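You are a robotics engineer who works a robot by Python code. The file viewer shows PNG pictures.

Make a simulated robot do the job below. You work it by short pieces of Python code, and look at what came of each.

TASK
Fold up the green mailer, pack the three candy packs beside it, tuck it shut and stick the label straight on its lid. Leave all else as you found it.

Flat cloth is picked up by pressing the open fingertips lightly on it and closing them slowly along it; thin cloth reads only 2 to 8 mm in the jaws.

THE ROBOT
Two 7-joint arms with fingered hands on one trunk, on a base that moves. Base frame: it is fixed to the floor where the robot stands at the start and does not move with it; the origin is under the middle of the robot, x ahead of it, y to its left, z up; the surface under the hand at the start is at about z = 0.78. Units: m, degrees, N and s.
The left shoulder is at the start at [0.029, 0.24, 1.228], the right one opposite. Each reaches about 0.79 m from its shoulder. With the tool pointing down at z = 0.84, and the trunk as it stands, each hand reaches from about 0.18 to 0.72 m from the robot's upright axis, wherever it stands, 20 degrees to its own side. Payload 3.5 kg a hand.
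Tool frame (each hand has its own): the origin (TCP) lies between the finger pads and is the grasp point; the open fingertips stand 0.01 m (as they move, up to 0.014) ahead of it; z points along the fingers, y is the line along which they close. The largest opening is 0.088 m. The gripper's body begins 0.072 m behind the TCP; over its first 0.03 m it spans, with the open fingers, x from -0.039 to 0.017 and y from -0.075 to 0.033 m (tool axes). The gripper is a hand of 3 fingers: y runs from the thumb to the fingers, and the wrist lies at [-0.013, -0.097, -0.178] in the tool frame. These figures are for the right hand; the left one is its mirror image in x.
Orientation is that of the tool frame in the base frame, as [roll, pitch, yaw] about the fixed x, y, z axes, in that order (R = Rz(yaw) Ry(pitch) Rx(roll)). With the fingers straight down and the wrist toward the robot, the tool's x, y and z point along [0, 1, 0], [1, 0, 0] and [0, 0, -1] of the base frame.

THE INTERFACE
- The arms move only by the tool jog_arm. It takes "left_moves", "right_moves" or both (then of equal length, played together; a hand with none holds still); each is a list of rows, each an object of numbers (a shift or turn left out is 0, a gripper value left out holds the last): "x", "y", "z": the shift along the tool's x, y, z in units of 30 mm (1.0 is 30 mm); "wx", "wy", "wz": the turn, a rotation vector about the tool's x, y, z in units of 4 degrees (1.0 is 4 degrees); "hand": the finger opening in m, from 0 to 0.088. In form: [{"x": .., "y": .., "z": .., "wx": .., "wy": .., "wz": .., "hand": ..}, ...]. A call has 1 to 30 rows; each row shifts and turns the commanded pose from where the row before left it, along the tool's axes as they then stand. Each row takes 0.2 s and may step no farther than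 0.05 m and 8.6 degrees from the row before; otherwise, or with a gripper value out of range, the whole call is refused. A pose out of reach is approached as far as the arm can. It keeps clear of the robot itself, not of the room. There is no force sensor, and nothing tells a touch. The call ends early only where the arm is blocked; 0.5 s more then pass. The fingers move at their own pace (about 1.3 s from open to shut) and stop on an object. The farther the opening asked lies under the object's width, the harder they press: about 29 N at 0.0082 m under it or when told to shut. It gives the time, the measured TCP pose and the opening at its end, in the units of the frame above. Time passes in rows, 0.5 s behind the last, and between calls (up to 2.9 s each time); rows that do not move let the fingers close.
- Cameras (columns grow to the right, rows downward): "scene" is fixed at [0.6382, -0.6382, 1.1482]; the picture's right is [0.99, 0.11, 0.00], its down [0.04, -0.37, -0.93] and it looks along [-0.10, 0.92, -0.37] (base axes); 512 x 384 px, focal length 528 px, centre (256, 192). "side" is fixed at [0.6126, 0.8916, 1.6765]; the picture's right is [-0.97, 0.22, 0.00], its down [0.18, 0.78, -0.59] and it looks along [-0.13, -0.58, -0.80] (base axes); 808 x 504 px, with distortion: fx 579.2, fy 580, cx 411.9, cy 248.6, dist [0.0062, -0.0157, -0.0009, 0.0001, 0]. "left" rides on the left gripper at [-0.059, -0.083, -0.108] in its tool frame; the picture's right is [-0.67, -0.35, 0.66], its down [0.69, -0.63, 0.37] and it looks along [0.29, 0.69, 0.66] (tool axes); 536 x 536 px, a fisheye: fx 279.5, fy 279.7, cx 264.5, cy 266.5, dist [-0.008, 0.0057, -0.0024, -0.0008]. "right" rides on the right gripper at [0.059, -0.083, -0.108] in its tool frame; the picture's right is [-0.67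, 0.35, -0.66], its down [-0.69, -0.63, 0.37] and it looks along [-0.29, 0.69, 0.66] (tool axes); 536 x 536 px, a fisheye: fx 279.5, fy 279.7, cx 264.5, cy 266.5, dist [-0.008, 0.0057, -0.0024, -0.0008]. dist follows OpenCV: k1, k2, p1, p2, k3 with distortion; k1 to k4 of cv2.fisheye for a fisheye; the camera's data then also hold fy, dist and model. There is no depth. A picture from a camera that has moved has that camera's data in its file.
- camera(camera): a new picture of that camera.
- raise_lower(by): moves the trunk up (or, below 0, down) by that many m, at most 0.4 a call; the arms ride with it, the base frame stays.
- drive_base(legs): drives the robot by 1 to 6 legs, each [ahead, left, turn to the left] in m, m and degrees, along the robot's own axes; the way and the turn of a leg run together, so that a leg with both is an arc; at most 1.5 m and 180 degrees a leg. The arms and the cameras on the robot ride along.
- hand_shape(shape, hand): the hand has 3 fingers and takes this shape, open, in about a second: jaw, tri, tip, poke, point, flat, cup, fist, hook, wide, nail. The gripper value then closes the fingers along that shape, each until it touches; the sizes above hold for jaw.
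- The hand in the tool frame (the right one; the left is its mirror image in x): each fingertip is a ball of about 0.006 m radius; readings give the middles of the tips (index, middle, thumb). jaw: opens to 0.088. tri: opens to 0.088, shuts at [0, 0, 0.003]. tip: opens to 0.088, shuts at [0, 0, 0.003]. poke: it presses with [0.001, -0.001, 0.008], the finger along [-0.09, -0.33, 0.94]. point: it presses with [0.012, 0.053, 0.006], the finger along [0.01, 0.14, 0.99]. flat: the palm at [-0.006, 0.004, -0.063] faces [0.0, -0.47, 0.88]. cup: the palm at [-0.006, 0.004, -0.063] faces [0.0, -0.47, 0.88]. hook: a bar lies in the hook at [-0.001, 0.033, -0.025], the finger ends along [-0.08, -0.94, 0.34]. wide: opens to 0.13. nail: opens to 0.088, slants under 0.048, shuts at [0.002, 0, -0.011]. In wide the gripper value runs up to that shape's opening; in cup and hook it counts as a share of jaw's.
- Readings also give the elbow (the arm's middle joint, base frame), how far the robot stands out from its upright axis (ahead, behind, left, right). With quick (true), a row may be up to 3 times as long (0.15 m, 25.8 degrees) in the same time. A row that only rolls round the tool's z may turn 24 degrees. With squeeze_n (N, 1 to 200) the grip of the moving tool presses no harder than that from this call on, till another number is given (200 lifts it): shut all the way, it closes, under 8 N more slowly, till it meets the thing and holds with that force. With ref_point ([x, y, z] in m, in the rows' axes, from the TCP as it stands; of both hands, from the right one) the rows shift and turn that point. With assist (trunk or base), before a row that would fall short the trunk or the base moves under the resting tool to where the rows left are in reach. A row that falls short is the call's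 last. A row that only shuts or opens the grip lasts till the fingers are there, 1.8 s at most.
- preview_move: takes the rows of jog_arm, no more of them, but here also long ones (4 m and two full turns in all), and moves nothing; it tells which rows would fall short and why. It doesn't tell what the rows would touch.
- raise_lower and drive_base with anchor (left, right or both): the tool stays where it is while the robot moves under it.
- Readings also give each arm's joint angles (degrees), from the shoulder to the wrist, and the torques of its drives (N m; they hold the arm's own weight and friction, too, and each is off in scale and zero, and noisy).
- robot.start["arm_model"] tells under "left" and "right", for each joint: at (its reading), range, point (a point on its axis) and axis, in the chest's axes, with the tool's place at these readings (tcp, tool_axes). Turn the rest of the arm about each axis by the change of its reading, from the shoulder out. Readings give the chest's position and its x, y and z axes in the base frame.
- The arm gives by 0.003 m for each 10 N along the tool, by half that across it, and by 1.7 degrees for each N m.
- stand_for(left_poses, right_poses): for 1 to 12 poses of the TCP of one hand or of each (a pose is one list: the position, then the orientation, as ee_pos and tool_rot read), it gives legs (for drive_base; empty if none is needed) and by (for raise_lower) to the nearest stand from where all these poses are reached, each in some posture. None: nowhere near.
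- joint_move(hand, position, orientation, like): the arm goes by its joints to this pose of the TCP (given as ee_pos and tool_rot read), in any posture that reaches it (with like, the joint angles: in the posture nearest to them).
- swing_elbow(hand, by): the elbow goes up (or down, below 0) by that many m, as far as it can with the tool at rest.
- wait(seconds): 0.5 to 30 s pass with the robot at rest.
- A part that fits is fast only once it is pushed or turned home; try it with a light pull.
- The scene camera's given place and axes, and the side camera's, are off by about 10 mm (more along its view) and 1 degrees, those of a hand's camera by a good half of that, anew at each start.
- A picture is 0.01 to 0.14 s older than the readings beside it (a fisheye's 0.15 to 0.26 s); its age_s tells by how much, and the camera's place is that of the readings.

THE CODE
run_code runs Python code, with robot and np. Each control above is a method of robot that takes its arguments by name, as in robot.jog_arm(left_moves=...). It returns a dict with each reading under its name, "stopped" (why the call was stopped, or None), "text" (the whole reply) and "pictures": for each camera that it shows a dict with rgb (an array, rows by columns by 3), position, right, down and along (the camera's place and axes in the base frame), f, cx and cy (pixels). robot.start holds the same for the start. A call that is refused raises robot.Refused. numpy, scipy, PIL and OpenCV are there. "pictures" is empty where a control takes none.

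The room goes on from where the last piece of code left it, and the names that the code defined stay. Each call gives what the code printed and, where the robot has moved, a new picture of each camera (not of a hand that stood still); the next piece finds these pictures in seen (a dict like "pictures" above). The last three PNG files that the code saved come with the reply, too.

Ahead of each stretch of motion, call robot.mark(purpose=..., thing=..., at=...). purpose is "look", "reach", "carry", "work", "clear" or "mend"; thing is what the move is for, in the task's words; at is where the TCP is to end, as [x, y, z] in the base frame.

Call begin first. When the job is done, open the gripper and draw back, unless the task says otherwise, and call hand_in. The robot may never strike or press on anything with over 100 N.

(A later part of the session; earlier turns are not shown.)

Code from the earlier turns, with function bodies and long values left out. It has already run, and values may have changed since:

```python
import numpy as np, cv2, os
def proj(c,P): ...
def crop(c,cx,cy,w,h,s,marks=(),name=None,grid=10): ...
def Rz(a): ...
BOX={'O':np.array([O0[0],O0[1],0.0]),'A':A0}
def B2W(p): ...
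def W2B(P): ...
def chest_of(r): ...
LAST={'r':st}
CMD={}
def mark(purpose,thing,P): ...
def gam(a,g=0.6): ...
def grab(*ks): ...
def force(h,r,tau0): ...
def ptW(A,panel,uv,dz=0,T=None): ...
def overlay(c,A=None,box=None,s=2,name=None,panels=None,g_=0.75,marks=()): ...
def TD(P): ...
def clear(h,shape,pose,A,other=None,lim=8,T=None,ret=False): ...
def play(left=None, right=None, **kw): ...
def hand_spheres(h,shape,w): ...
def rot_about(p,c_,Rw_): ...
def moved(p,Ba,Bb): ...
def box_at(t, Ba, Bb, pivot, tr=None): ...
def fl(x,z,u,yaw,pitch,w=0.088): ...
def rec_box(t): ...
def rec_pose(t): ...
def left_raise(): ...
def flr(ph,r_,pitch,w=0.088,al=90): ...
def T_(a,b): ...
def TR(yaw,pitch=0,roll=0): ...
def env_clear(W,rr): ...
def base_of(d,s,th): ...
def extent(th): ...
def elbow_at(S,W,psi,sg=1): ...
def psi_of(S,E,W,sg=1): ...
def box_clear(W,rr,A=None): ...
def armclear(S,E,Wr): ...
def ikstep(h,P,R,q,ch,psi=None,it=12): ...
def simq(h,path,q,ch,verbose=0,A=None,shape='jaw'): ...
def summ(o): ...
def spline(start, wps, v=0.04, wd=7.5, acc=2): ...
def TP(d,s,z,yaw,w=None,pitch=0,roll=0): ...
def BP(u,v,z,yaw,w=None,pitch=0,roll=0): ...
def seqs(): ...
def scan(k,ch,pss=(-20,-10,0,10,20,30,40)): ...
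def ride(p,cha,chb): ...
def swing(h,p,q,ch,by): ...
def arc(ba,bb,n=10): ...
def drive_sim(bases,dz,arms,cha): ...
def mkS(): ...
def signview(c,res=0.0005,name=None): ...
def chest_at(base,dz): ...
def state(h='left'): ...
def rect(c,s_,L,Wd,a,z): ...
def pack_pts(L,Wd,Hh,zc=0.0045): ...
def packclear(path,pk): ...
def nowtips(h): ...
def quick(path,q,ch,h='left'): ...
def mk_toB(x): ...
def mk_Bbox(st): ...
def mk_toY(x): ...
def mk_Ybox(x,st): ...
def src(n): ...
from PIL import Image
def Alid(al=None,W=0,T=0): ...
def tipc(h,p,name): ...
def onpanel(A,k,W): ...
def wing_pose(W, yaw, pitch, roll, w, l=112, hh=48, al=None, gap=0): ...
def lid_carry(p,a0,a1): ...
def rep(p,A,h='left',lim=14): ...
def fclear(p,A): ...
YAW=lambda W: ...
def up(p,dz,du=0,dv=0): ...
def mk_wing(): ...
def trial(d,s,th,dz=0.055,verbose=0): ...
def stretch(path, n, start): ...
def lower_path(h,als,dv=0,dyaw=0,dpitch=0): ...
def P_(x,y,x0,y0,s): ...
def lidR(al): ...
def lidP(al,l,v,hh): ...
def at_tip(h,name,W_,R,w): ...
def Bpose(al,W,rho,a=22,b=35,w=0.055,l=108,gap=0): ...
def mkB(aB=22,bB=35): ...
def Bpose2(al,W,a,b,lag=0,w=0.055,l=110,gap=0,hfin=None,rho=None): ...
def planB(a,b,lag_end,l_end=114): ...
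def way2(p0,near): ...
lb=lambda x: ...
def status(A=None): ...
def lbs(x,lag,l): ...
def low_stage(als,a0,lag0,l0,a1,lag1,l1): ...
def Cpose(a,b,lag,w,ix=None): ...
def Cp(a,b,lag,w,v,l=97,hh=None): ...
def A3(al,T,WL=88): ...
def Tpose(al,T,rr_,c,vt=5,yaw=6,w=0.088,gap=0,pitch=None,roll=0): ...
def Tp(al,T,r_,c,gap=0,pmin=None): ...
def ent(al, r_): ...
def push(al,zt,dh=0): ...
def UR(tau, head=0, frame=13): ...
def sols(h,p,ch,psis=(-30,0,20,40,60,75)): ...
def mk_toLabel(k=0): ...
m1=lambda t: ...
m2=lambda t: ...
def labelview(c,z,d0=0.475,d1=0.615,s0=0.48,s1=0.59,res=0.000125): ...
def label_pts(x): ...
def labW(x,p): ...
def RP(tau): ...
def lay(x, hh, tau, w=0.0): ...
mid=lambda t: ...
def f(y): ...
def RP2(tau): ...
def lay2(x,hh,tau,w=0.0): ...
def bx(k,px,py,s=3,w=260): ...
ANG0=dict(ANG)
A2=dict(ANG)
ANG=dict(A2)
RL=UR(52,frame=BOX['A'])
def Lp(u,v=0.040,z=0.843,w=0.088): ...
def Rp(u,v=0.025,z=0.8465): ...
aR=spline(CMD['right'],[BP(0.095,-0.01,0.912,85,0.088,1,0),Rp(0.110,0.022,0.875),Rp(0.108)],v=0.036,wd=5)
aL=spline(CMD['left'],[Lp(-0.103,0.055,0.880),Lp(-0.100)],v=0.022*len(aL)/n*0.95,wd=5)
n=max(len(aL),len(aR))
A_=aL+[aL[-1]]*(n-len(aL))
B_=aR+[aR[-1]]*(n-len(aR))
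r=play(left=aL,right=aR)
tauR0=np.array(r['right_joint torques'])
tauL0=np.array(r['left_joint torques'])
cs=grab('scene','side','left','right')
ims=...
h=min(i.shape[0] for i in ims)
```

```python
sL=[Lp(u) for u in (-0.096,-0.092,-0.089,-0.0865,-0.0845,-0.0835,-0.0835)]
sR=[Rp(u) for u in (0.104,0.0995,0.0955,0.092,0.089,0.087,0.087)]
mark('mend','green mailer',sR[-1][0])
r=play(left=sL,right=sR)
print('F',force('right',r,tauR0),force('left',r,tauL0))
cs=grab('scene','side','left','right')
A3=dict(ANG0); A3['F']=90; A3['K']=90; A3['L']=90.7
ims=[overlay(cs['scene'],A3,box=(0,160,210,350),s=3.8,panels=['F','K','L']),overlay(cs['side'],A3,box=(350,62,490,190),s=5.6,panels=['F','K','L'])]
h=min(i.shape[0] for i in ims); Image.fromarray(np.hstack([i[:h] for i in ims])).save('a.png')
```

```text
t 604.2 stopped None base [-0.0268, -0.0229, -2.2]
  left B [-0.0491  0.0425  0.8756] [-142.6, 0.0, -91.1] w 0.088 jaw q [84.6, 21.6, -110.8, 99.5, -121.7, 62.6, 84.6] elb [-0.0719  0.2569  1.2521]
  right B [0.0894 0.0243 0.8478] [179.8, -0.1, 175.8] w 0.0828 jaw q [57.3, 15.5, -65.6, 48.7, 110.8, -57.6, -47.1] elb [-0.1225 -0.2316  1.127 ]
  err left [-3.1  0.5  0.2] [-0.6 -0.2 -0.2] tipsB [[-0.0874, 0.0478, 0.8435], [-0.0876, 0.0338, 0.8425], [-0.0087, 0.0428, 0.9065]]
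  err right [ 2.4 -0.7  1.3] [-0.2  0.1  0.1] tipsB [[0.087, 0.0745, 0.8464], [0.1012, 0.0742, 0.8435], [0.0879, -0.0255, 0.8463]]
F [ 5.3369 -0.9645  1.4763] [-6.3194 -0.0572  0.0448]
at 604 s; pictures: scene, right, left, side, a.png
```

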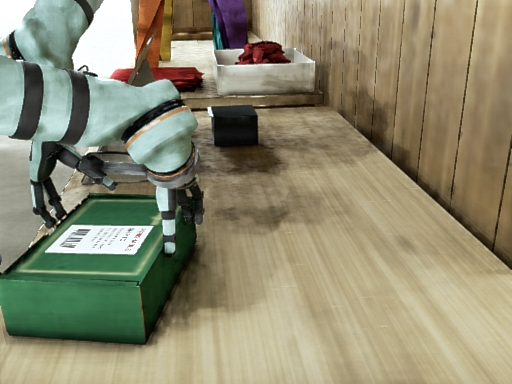

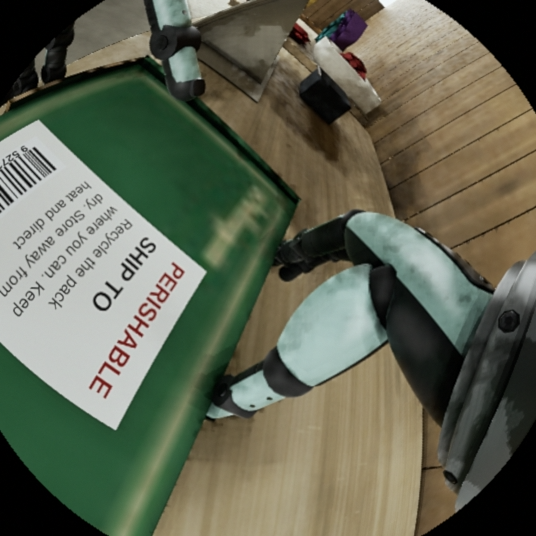

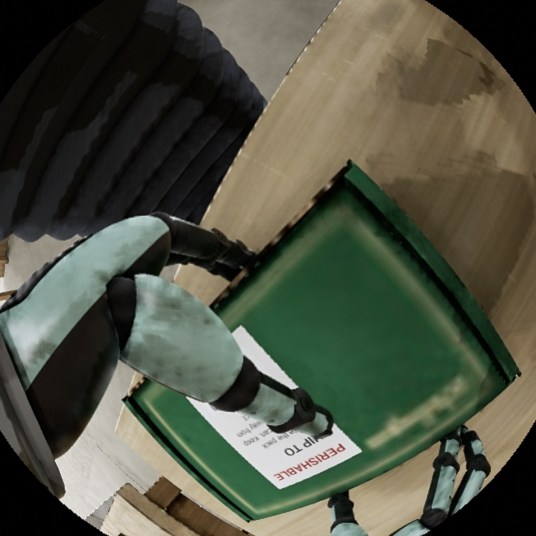

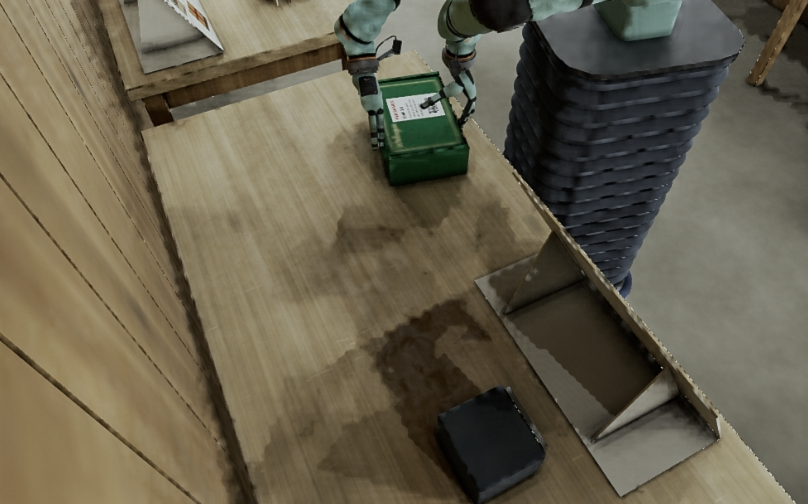

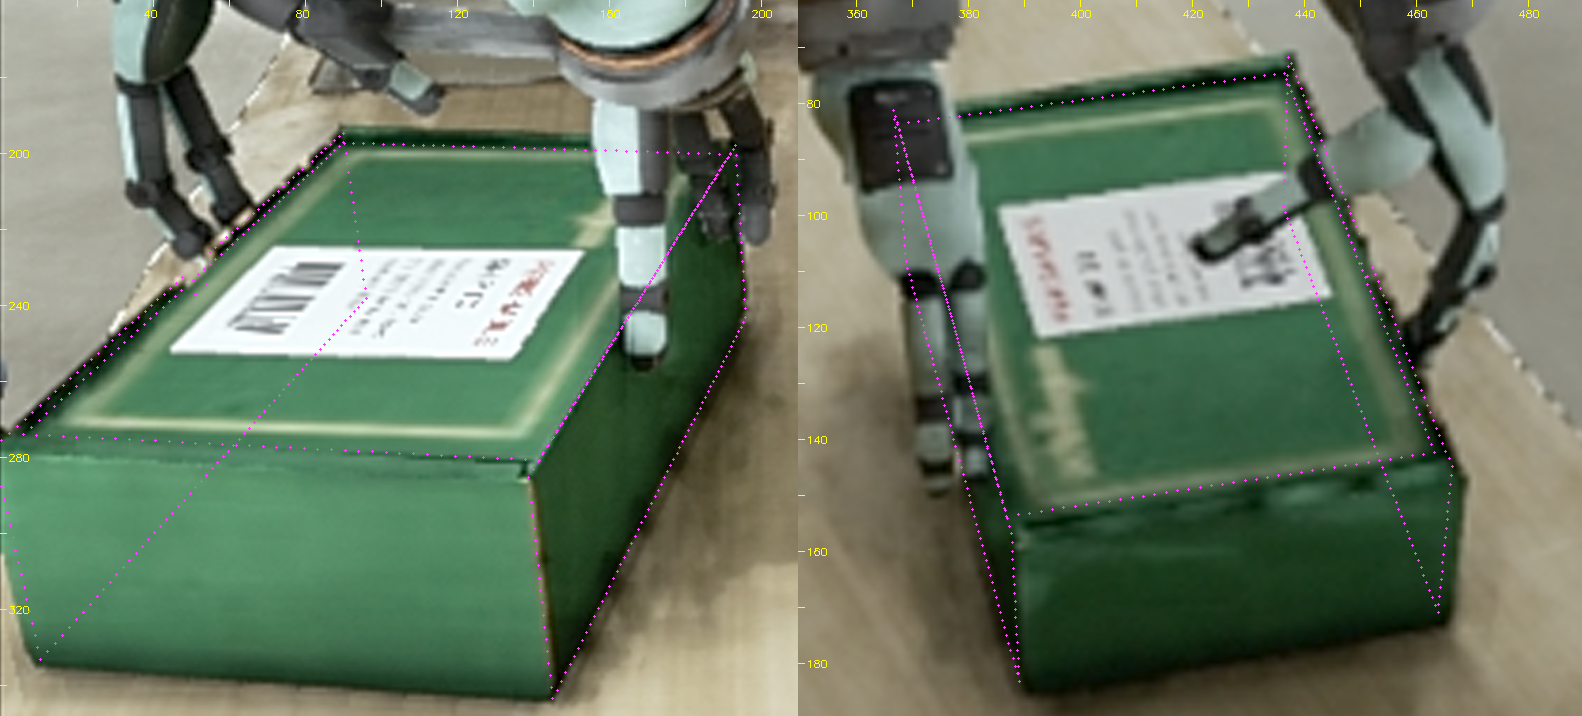

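```python
sL=[Lp(u) for u in (-0.0815,-0.081,-0.081)]
sR=[Rp(u) for u in (0.085,0.0845,0.0845)]
mark('mend','green mailer',sR[-1][0])
r=play(left=sL,right=sR)
print('F',force('right',r,tauR0),force('left',r,tauL0))
sL=[Lp(-0.085),Lp(-0.090),Lp(-0.096),Lp(-0.101,z=0.847)]
sR=[Rp(0.088),Rp(0.093),Rp(0.099),Rp(0.104,z=0.851)]
mark('clear','green mailer',sR[-1][0])
r=play(left=sL,right=sR)
cs=grab('scene','side','left','right')
ims=[overlay(cs['scene'],A3,box=(0,160,210,350),s=3.8,panels=['F','K','L']),overlay(cs['side'],A3,box=(350,62,490,190),s=5.6,panels=['F','K','L'])]
h=min(i.shape[0] for i in ims); Image.fromarray(np.hstack([i[:h] for i in ims])).save('a.png')
```

```text
t 605.3 stopped None base [-0.0268, -0.0229, -2.2]
  left B [-0.0483  0.0433  0.875 ] [-143.0, 0.0, -91.1] w 0.0873 jaw q [84.6, 21.5, -110.6, 99.0, -120.7, 62.7, 83.6] elb [-0.0668  0.2552  1.2555]
  right B [0.0865 0.0252 0.8478] [179.6, -0.1, 175.5] w 0.0817 jaw q [57.0, 16.2, -65.8, 50.0, 110.3, -57.0, -46.3] elb [-0.1244 -0.2386  1.1272]
  err left [-4.8  1.3 -0.4] [-1.  -0.2 -0.2] tipsB [[-0.0868, 0.0486, 0.8431], [-0.0882, 0.0344, 0.8411], [-0.0077, 0.0436, 0.9056]]
  err right [2.  0.2 1.3] [-0.4  0.1  0.4] tipsB [[0.0849, 0.0743, 0.846], [0.0985, 0.0751, 0.8436], [0.0851, -0.0234, 0.8475]]
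F [10.3861 -0.3406  1.8859] [-13.1449   0.9519   0.3128]
t 607.5 stopped None base [-0.0268, -0.0229, -2.2]
  left B [-0.065   0.0434  0.8801] [-142.2, -0.1, -91.2] w 0.0878 jaw q [85.1, 21.7, -110.9, 103.1, -124.4, 63.7, 88.5] elb [-0.0693  0.2567  1.2529]
  right B [0.1033 0.0251 0.851 ] [179.8, -0.1, 175.9] w 0.0826 jaw q [59.0, 12.5, -63.2, 41.3, 113.3, -60.3, -51.2] elb [-0.1206 -0.2165  1.1338]
  err left [-1.5  1.4  0.7] [-0.2 -0.  -0.2] tipsB [[-0.1029, 0.0484, 0.8486], [-0.1031, 0.0347, 0.8473], [-0.0249, 0.0436, 0.9112]]
  err right [-0.7  0.1  0. ] [-0.2  0.1  0. ] tipsB [[0.1008, 0.071, 0.8483], [0.115, 0.0751, 0.8467], [0.1009, -0.026, 0.8497]]
at 607 s; pictures: scene, right, left, side, a.png
```

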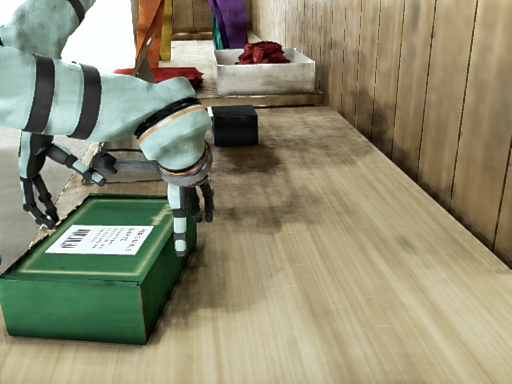

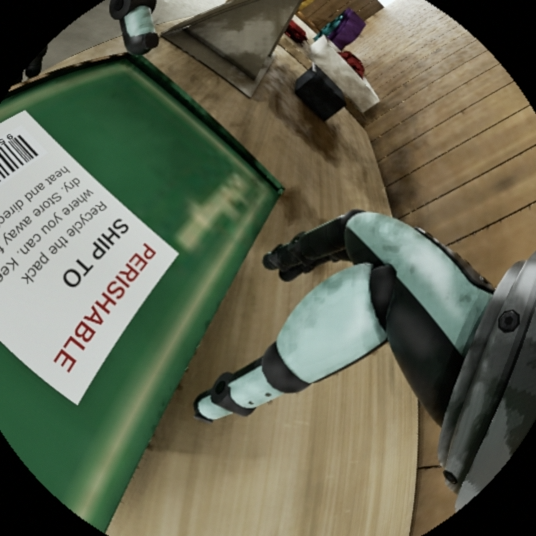

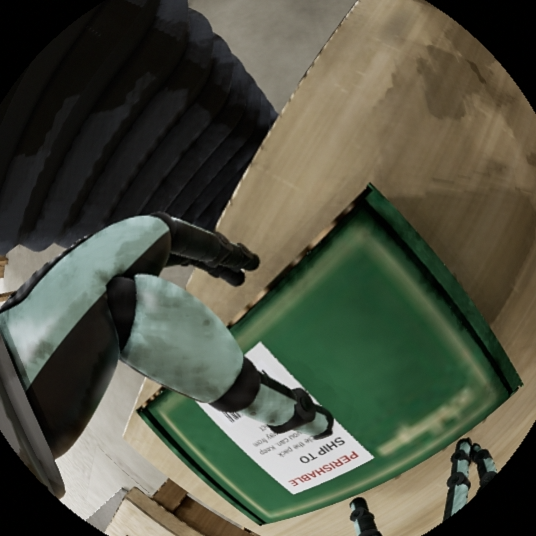

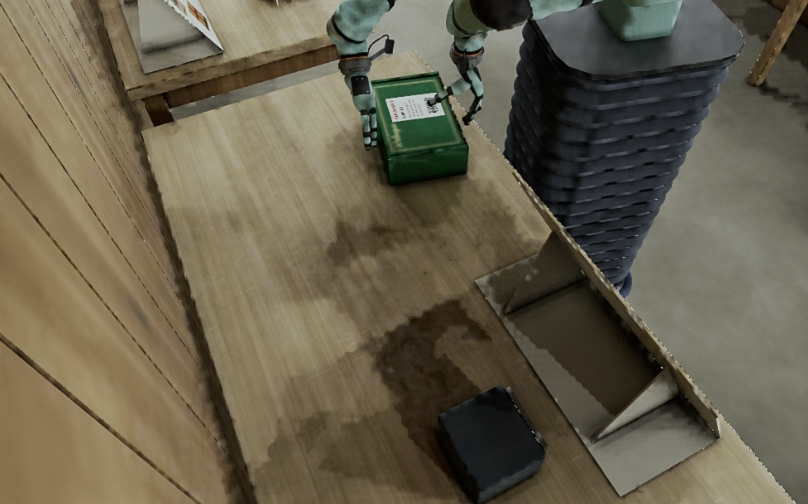

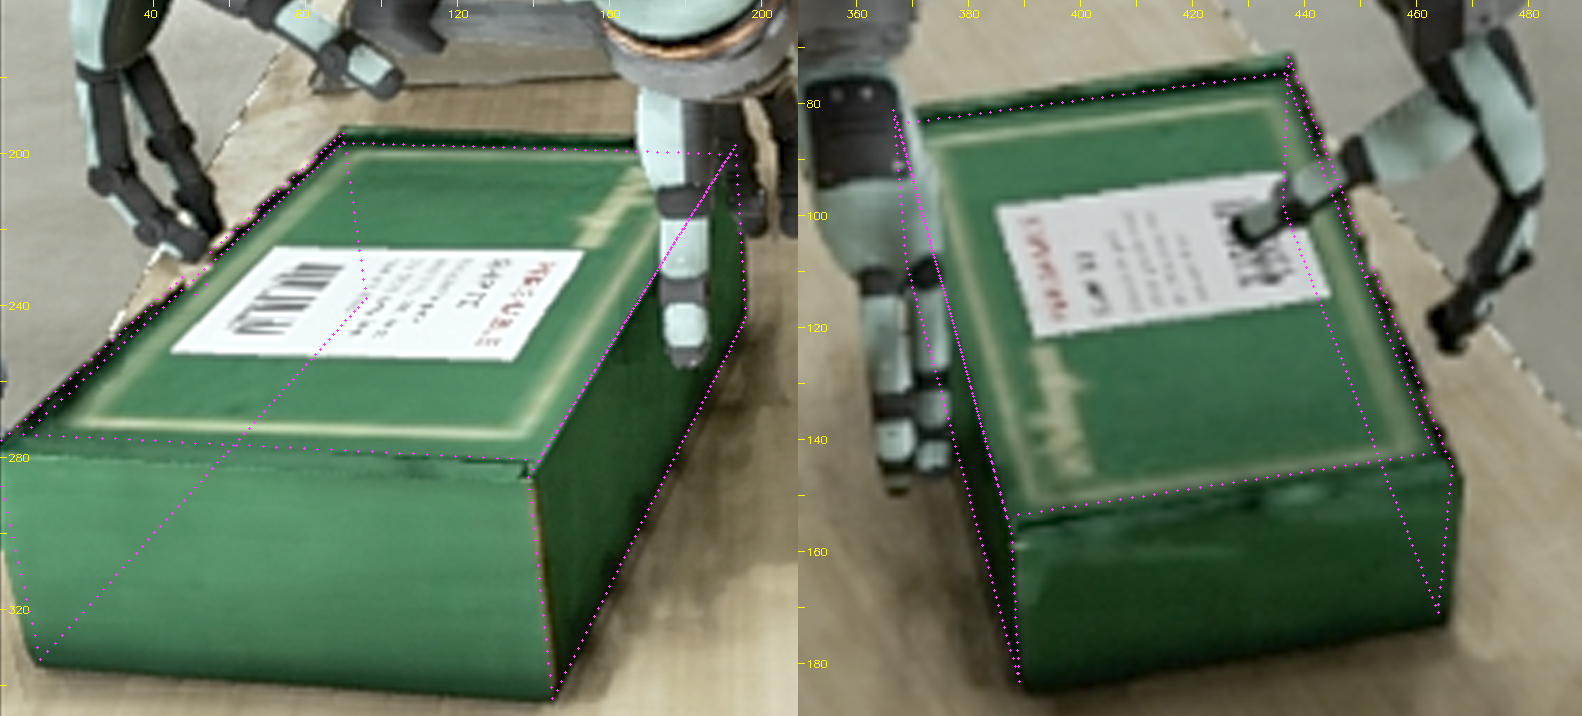

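```python
ANG=dict(A3)
finL=[B2W([-0.062,0.135,0.985]),Rz(-8)@RL,0.088]
finR=BP(0.03,-0.15,0.99,74,0.088,5,0)
bL=spline(CMD['left'],[Lp(-0.104,0.052,0.885),finL],v=0.024,wd=5)
bR=spline(CMD['right'],[Rp(0.106,0.020,0.885),BP(0.088,-0.025,0.930,84,0.088,1,0),finR],v=0.036,wd=5)
n=max(len(bL),len(bR)); A_=bL+[bL[-1]]*(n-len(bL)); B_=bR+[bR[-1]]*(n-len(bR))
ok=True
for a,b in zip(A_,B_):
    ca=clear('left','jaw',a,ANG,ret=True); cb=clear('right','jaw',b,ANG,other=('left','jaw',a),ret=True)
    m=min(min(v[1] for v in ca.values()),min(v[1] for v in cb.values())); print(round(m),end=' '); ok&=m>7
for h,p in (('left',bL),('right',bR)):
    o=simq(h,p,np.array(r[h+'_joint angles']),chest_of(r),A=ANG); print(h,summ(o),round(min(x['hbody'] for x in o)))
assert ok
mark('clear','green mailer',finR[0])
r=play(left=bL,right=bR)
cs=grab('scene','side','left','right'); csA=cs
ims=[gam(crop(cs['scene'],105,260,210,190,3.8),0.8),gam(crop(cs['side'],420,126,140,130,5.6),0.8)]
h=min(i.shape[0] for i in ims); Image.fromarray(np.hstack([i[:h] for i in ims])).save('a.png')
```

```text
14 21 36 52 66 79 88 92 92 left e=0 asign=198 abox=189 hsign=184 hdisp=493 hbox=15 dq=5 lim=18 psi[24,31] |q6|>=64 88
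right e=0 asign=448 abox=145 hsign=349 hdisp=558 hbox=16 dq=13 lim=37 psi[-20,-3] |q6|>=53 209
t 610.2 stopped None base [-0.0268, -0.0229, -2.2]
  left B [-0.0649  0.1336  0.9869] [-142.2, -0.2, -99.3] w 0.0878 jaw q [97.8, 46.3, -112.6, 126.4, -118.4, 63.0, 75.5] elb [-0.0905  0.3595  1.3607]
  right B [ 0.0316 -0.149   0.9894] [175.0, -0.1, 162.8] w 0.0826 jaw q [50.7, 63.1, -61.2, 103.0, 112.6, -51.1, -24.8] elb [-0.1978 -0.4524  1.2162]
  err left [-2.9 -1.4  1.9] [-0.2  0.1 -0.2] tipsB [[-0.1016, 0.1438, 0.9554], [-0.1038, 0.1303, 0.9541], [-0.0251, 0.1282, 1.018]]
  err right [ 1.6  1.  -0.6] [ 0.   0.1 -0.2] tipsB [[0.0396, -0.1037, 0.9905], [0.0543, -0.1029, 0.9893], [0.0178, -0.198, 0.9838]]
at 610 s; pictures: scene, right, left, side, a.png
```

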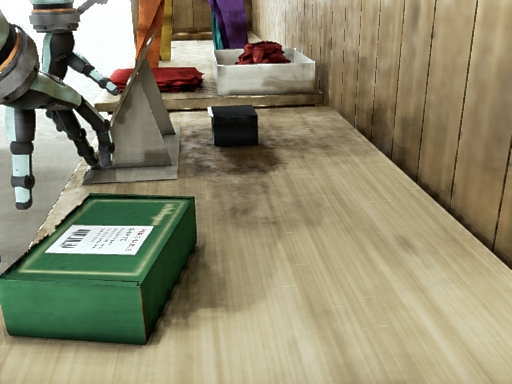

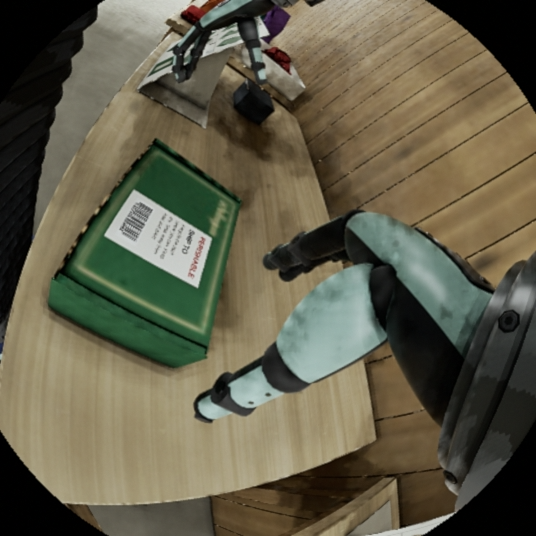

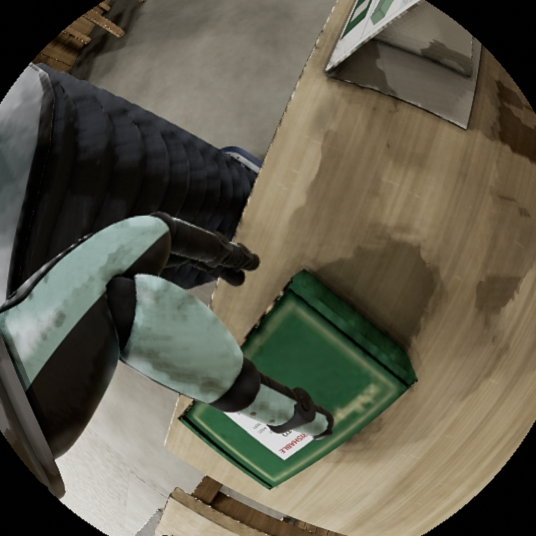

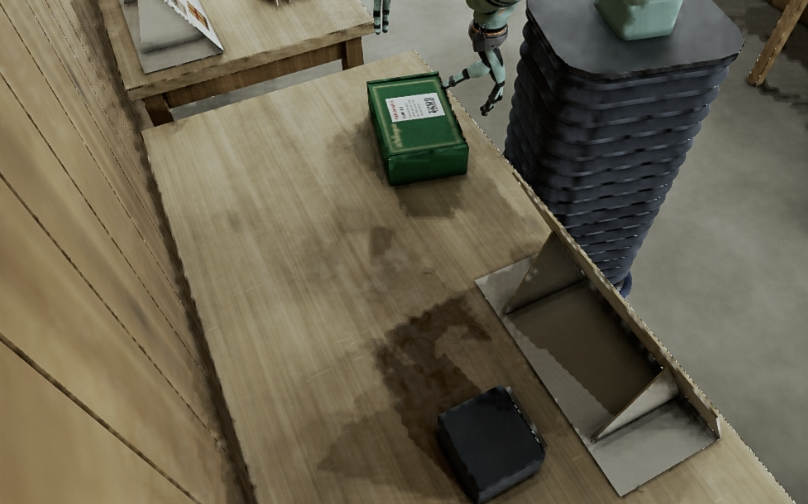

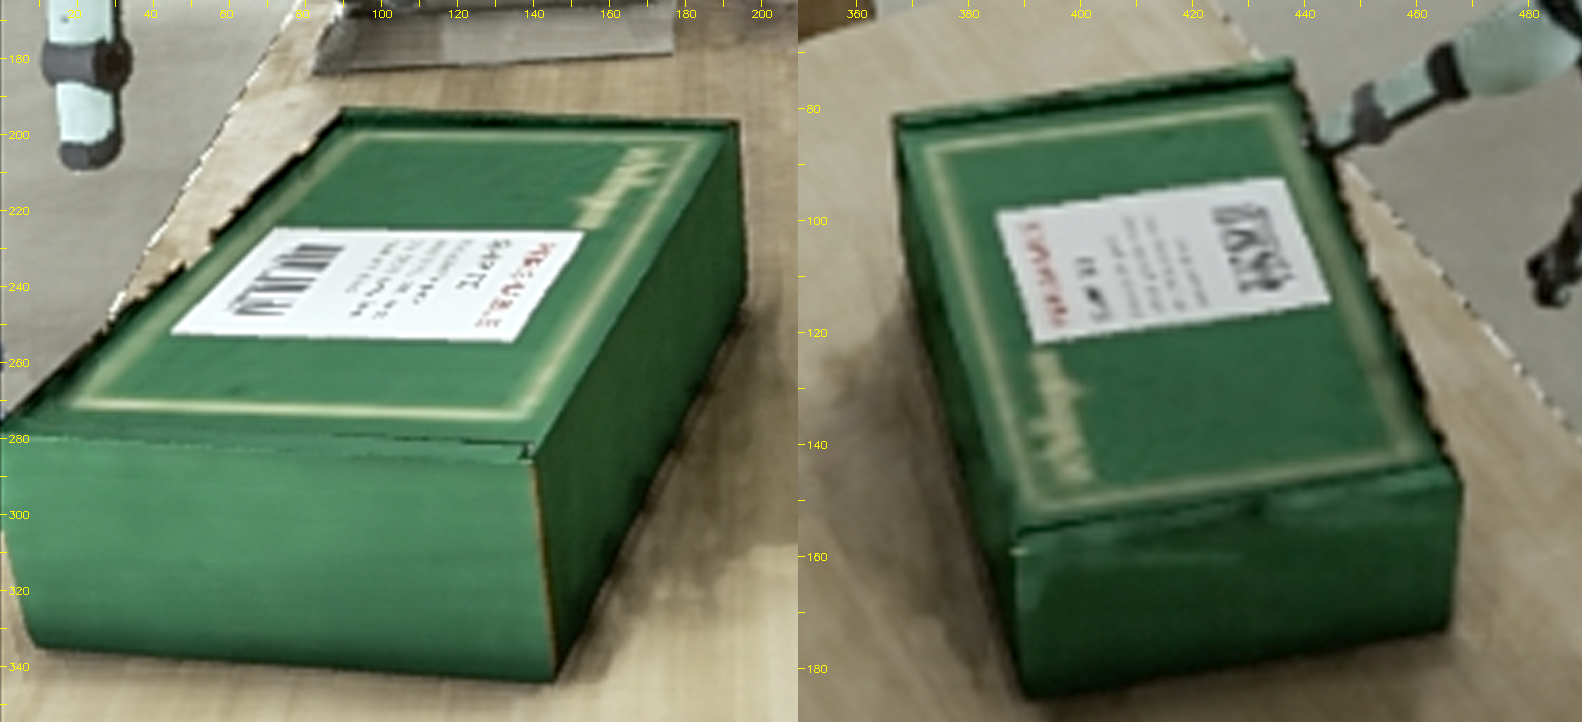

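```python
w=robot.wait(seconds=5)
cs=grab('scene','side','left','right')
# creep over the wait
for k,bx_ in (('scene',(0,190,200,345)),('side',(365,72,470,188))):
    a=cv2.cvtColor(csA[k]['rgb'],cv2.COLOR_RGB2GRAY).astype(np.float32)[bx_[1]:bx_[3],bx_[0]:bx_[2]]; b=cv2.cvtColor(cs[k]['rgb'],cv2.COLOR_RGB2GRAY).astype(np.float32)[bx_[1]:bx_[3],bx_[0]:bx_[2]]
    print(k,'shift',np.round(cv2.phaseCorrelate(a,b)[0],2),'px over 25:',int((np.abs(cv2.blur(a/a.mean()-b/b.mean(),(3,3)))*a.mean()>25).sum()))
# top view of the lid from three cameras
ims=[]
for k in ('right','scene','side'):
    U,V=np.meshgrid(np.arange(0.095,-0.095,-0.0004),np.arange(0.135,-0.135,-0.0004),indexing='ij')
    Pw=B2W(np.c_[U.ravel(),V.ravel(),np.full(U.size,0.8578)]); uv=proj(cs[k],Pw).reshape(U.shape+(2,)).astype(np.float32)
    im=cv2.remap(cs[k]['rgb'],uv[...,0],uv[...,1],cv2.INTER_CUBIC); ims.append(im)
    m=((im.min(2)>110)&(im[...,2].astype(int)>im[...,1].astype(int)-25)).astype(np.uint8); m[:60]=0; m[-60:]=0; m[:,:150]=0; m[:,-100:]=0
    m=cv2.morphologyEx(m,cv2.MORPH_CLOSE,np.ones((25,25),np.uint8)); m=cv2.morphologyEx(m,cv2.MORPH_OPEN,np.ones((15,15),np.uint8))
    cn=max(cv2.findContours(m,cv2.RETR_EXTERNAL,cv2.CHAIN_APPROX_NONE)[0],key=cv2.contourArea); (cx,cy),(a_,b_),an=cv2.minAreaRect(cn)
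    print(k,'label centre u,v',round(95-cy*0.4,1),round(135-cx*0.4,1),'size',round(a_*.4),round(b_*.4),'angle',round((an+45)%90-45,2))
Image.fromarray(np.hstack([ims[0],ims[1]])).save('a.png')
s0=robot.start['pictures']
Image.fromarray(np.hstack([s0['side']['rgb'],cs['side']['rgb']])).save('b.png')
Image.fromarray(np.hstack([s0['scene']['rgb'],cs['scene']['rgb']])).save('c.png')
print('corners d,s',np.round(TD(B2W(np.array([[u,v,0.78] for u in (-0.0825,0.0825) for v in (-0.127,0.127)]))),3).tolist())
```

```text
scene shift [0.08 0.01] px over 25: 0
side shift [0.02 0.02] px over 25: 0
right label centre u,v -4.5 -17.9 size 116 77 angle -1.83
scene label centre u,v -2.9 -21.1 size 116 81 angle -3.98
side label centre u,v -4.0 -15.0 size 78 116 angle 1.38
corners d,s [[0.246, -0.237, 0.78], [0.309, 0.01, 0.78], [0.406, -0.277, 0.78], [0.469, -0.031, 0.78]]
at 615 s; pictures: scene, side, a.png, b.png, c.png
```

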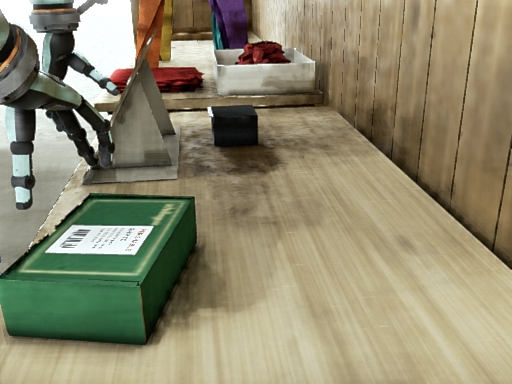

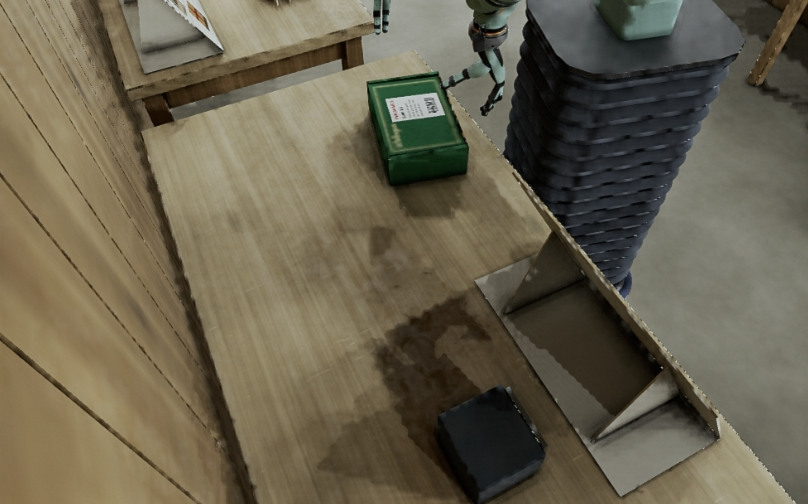

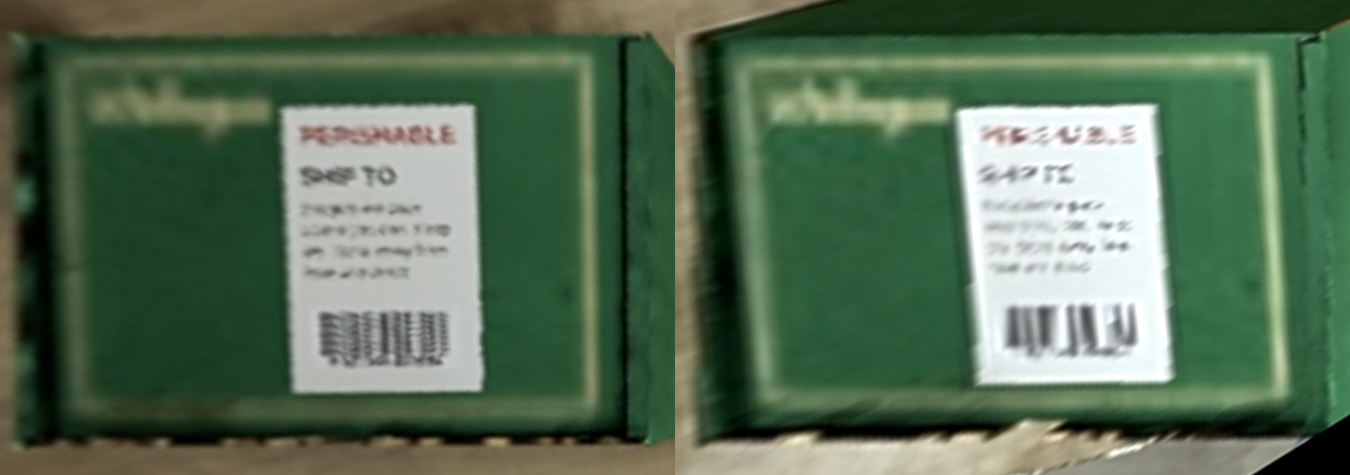

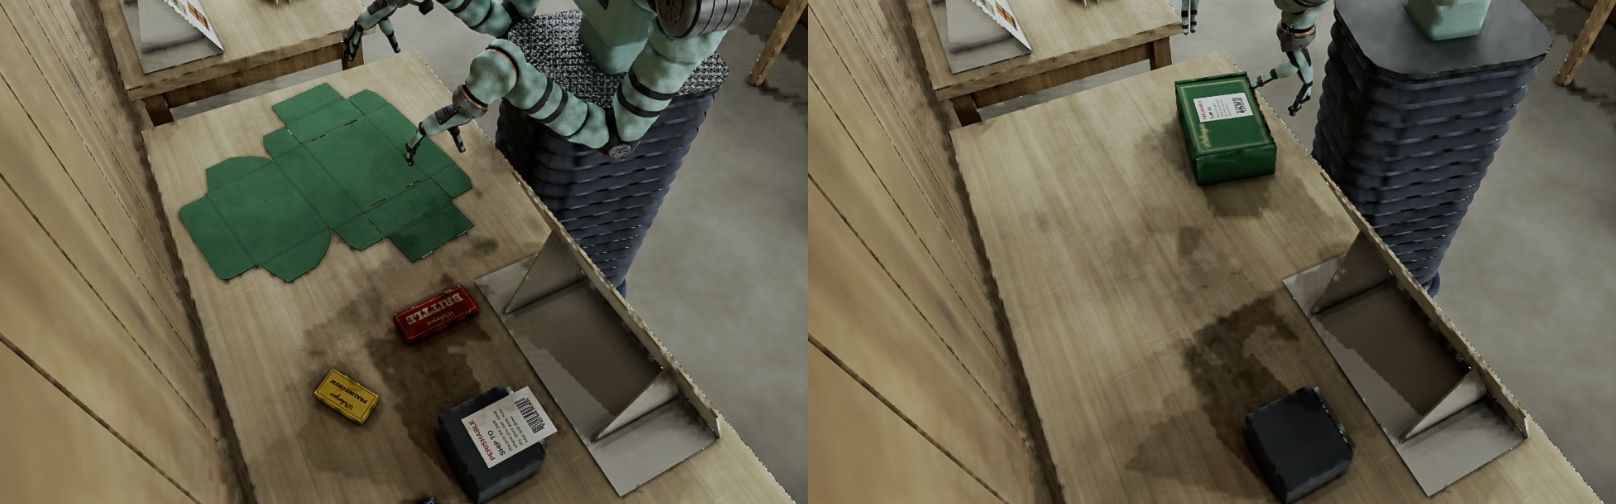

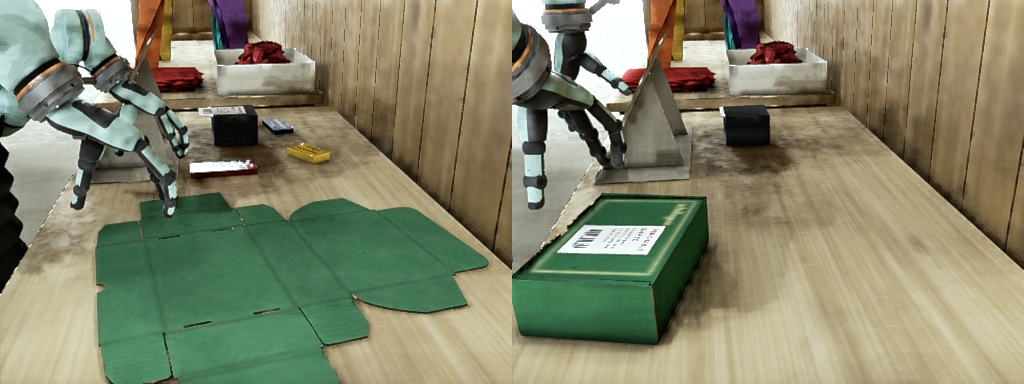

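Request:
hand_in()

```text
Handed in.
```

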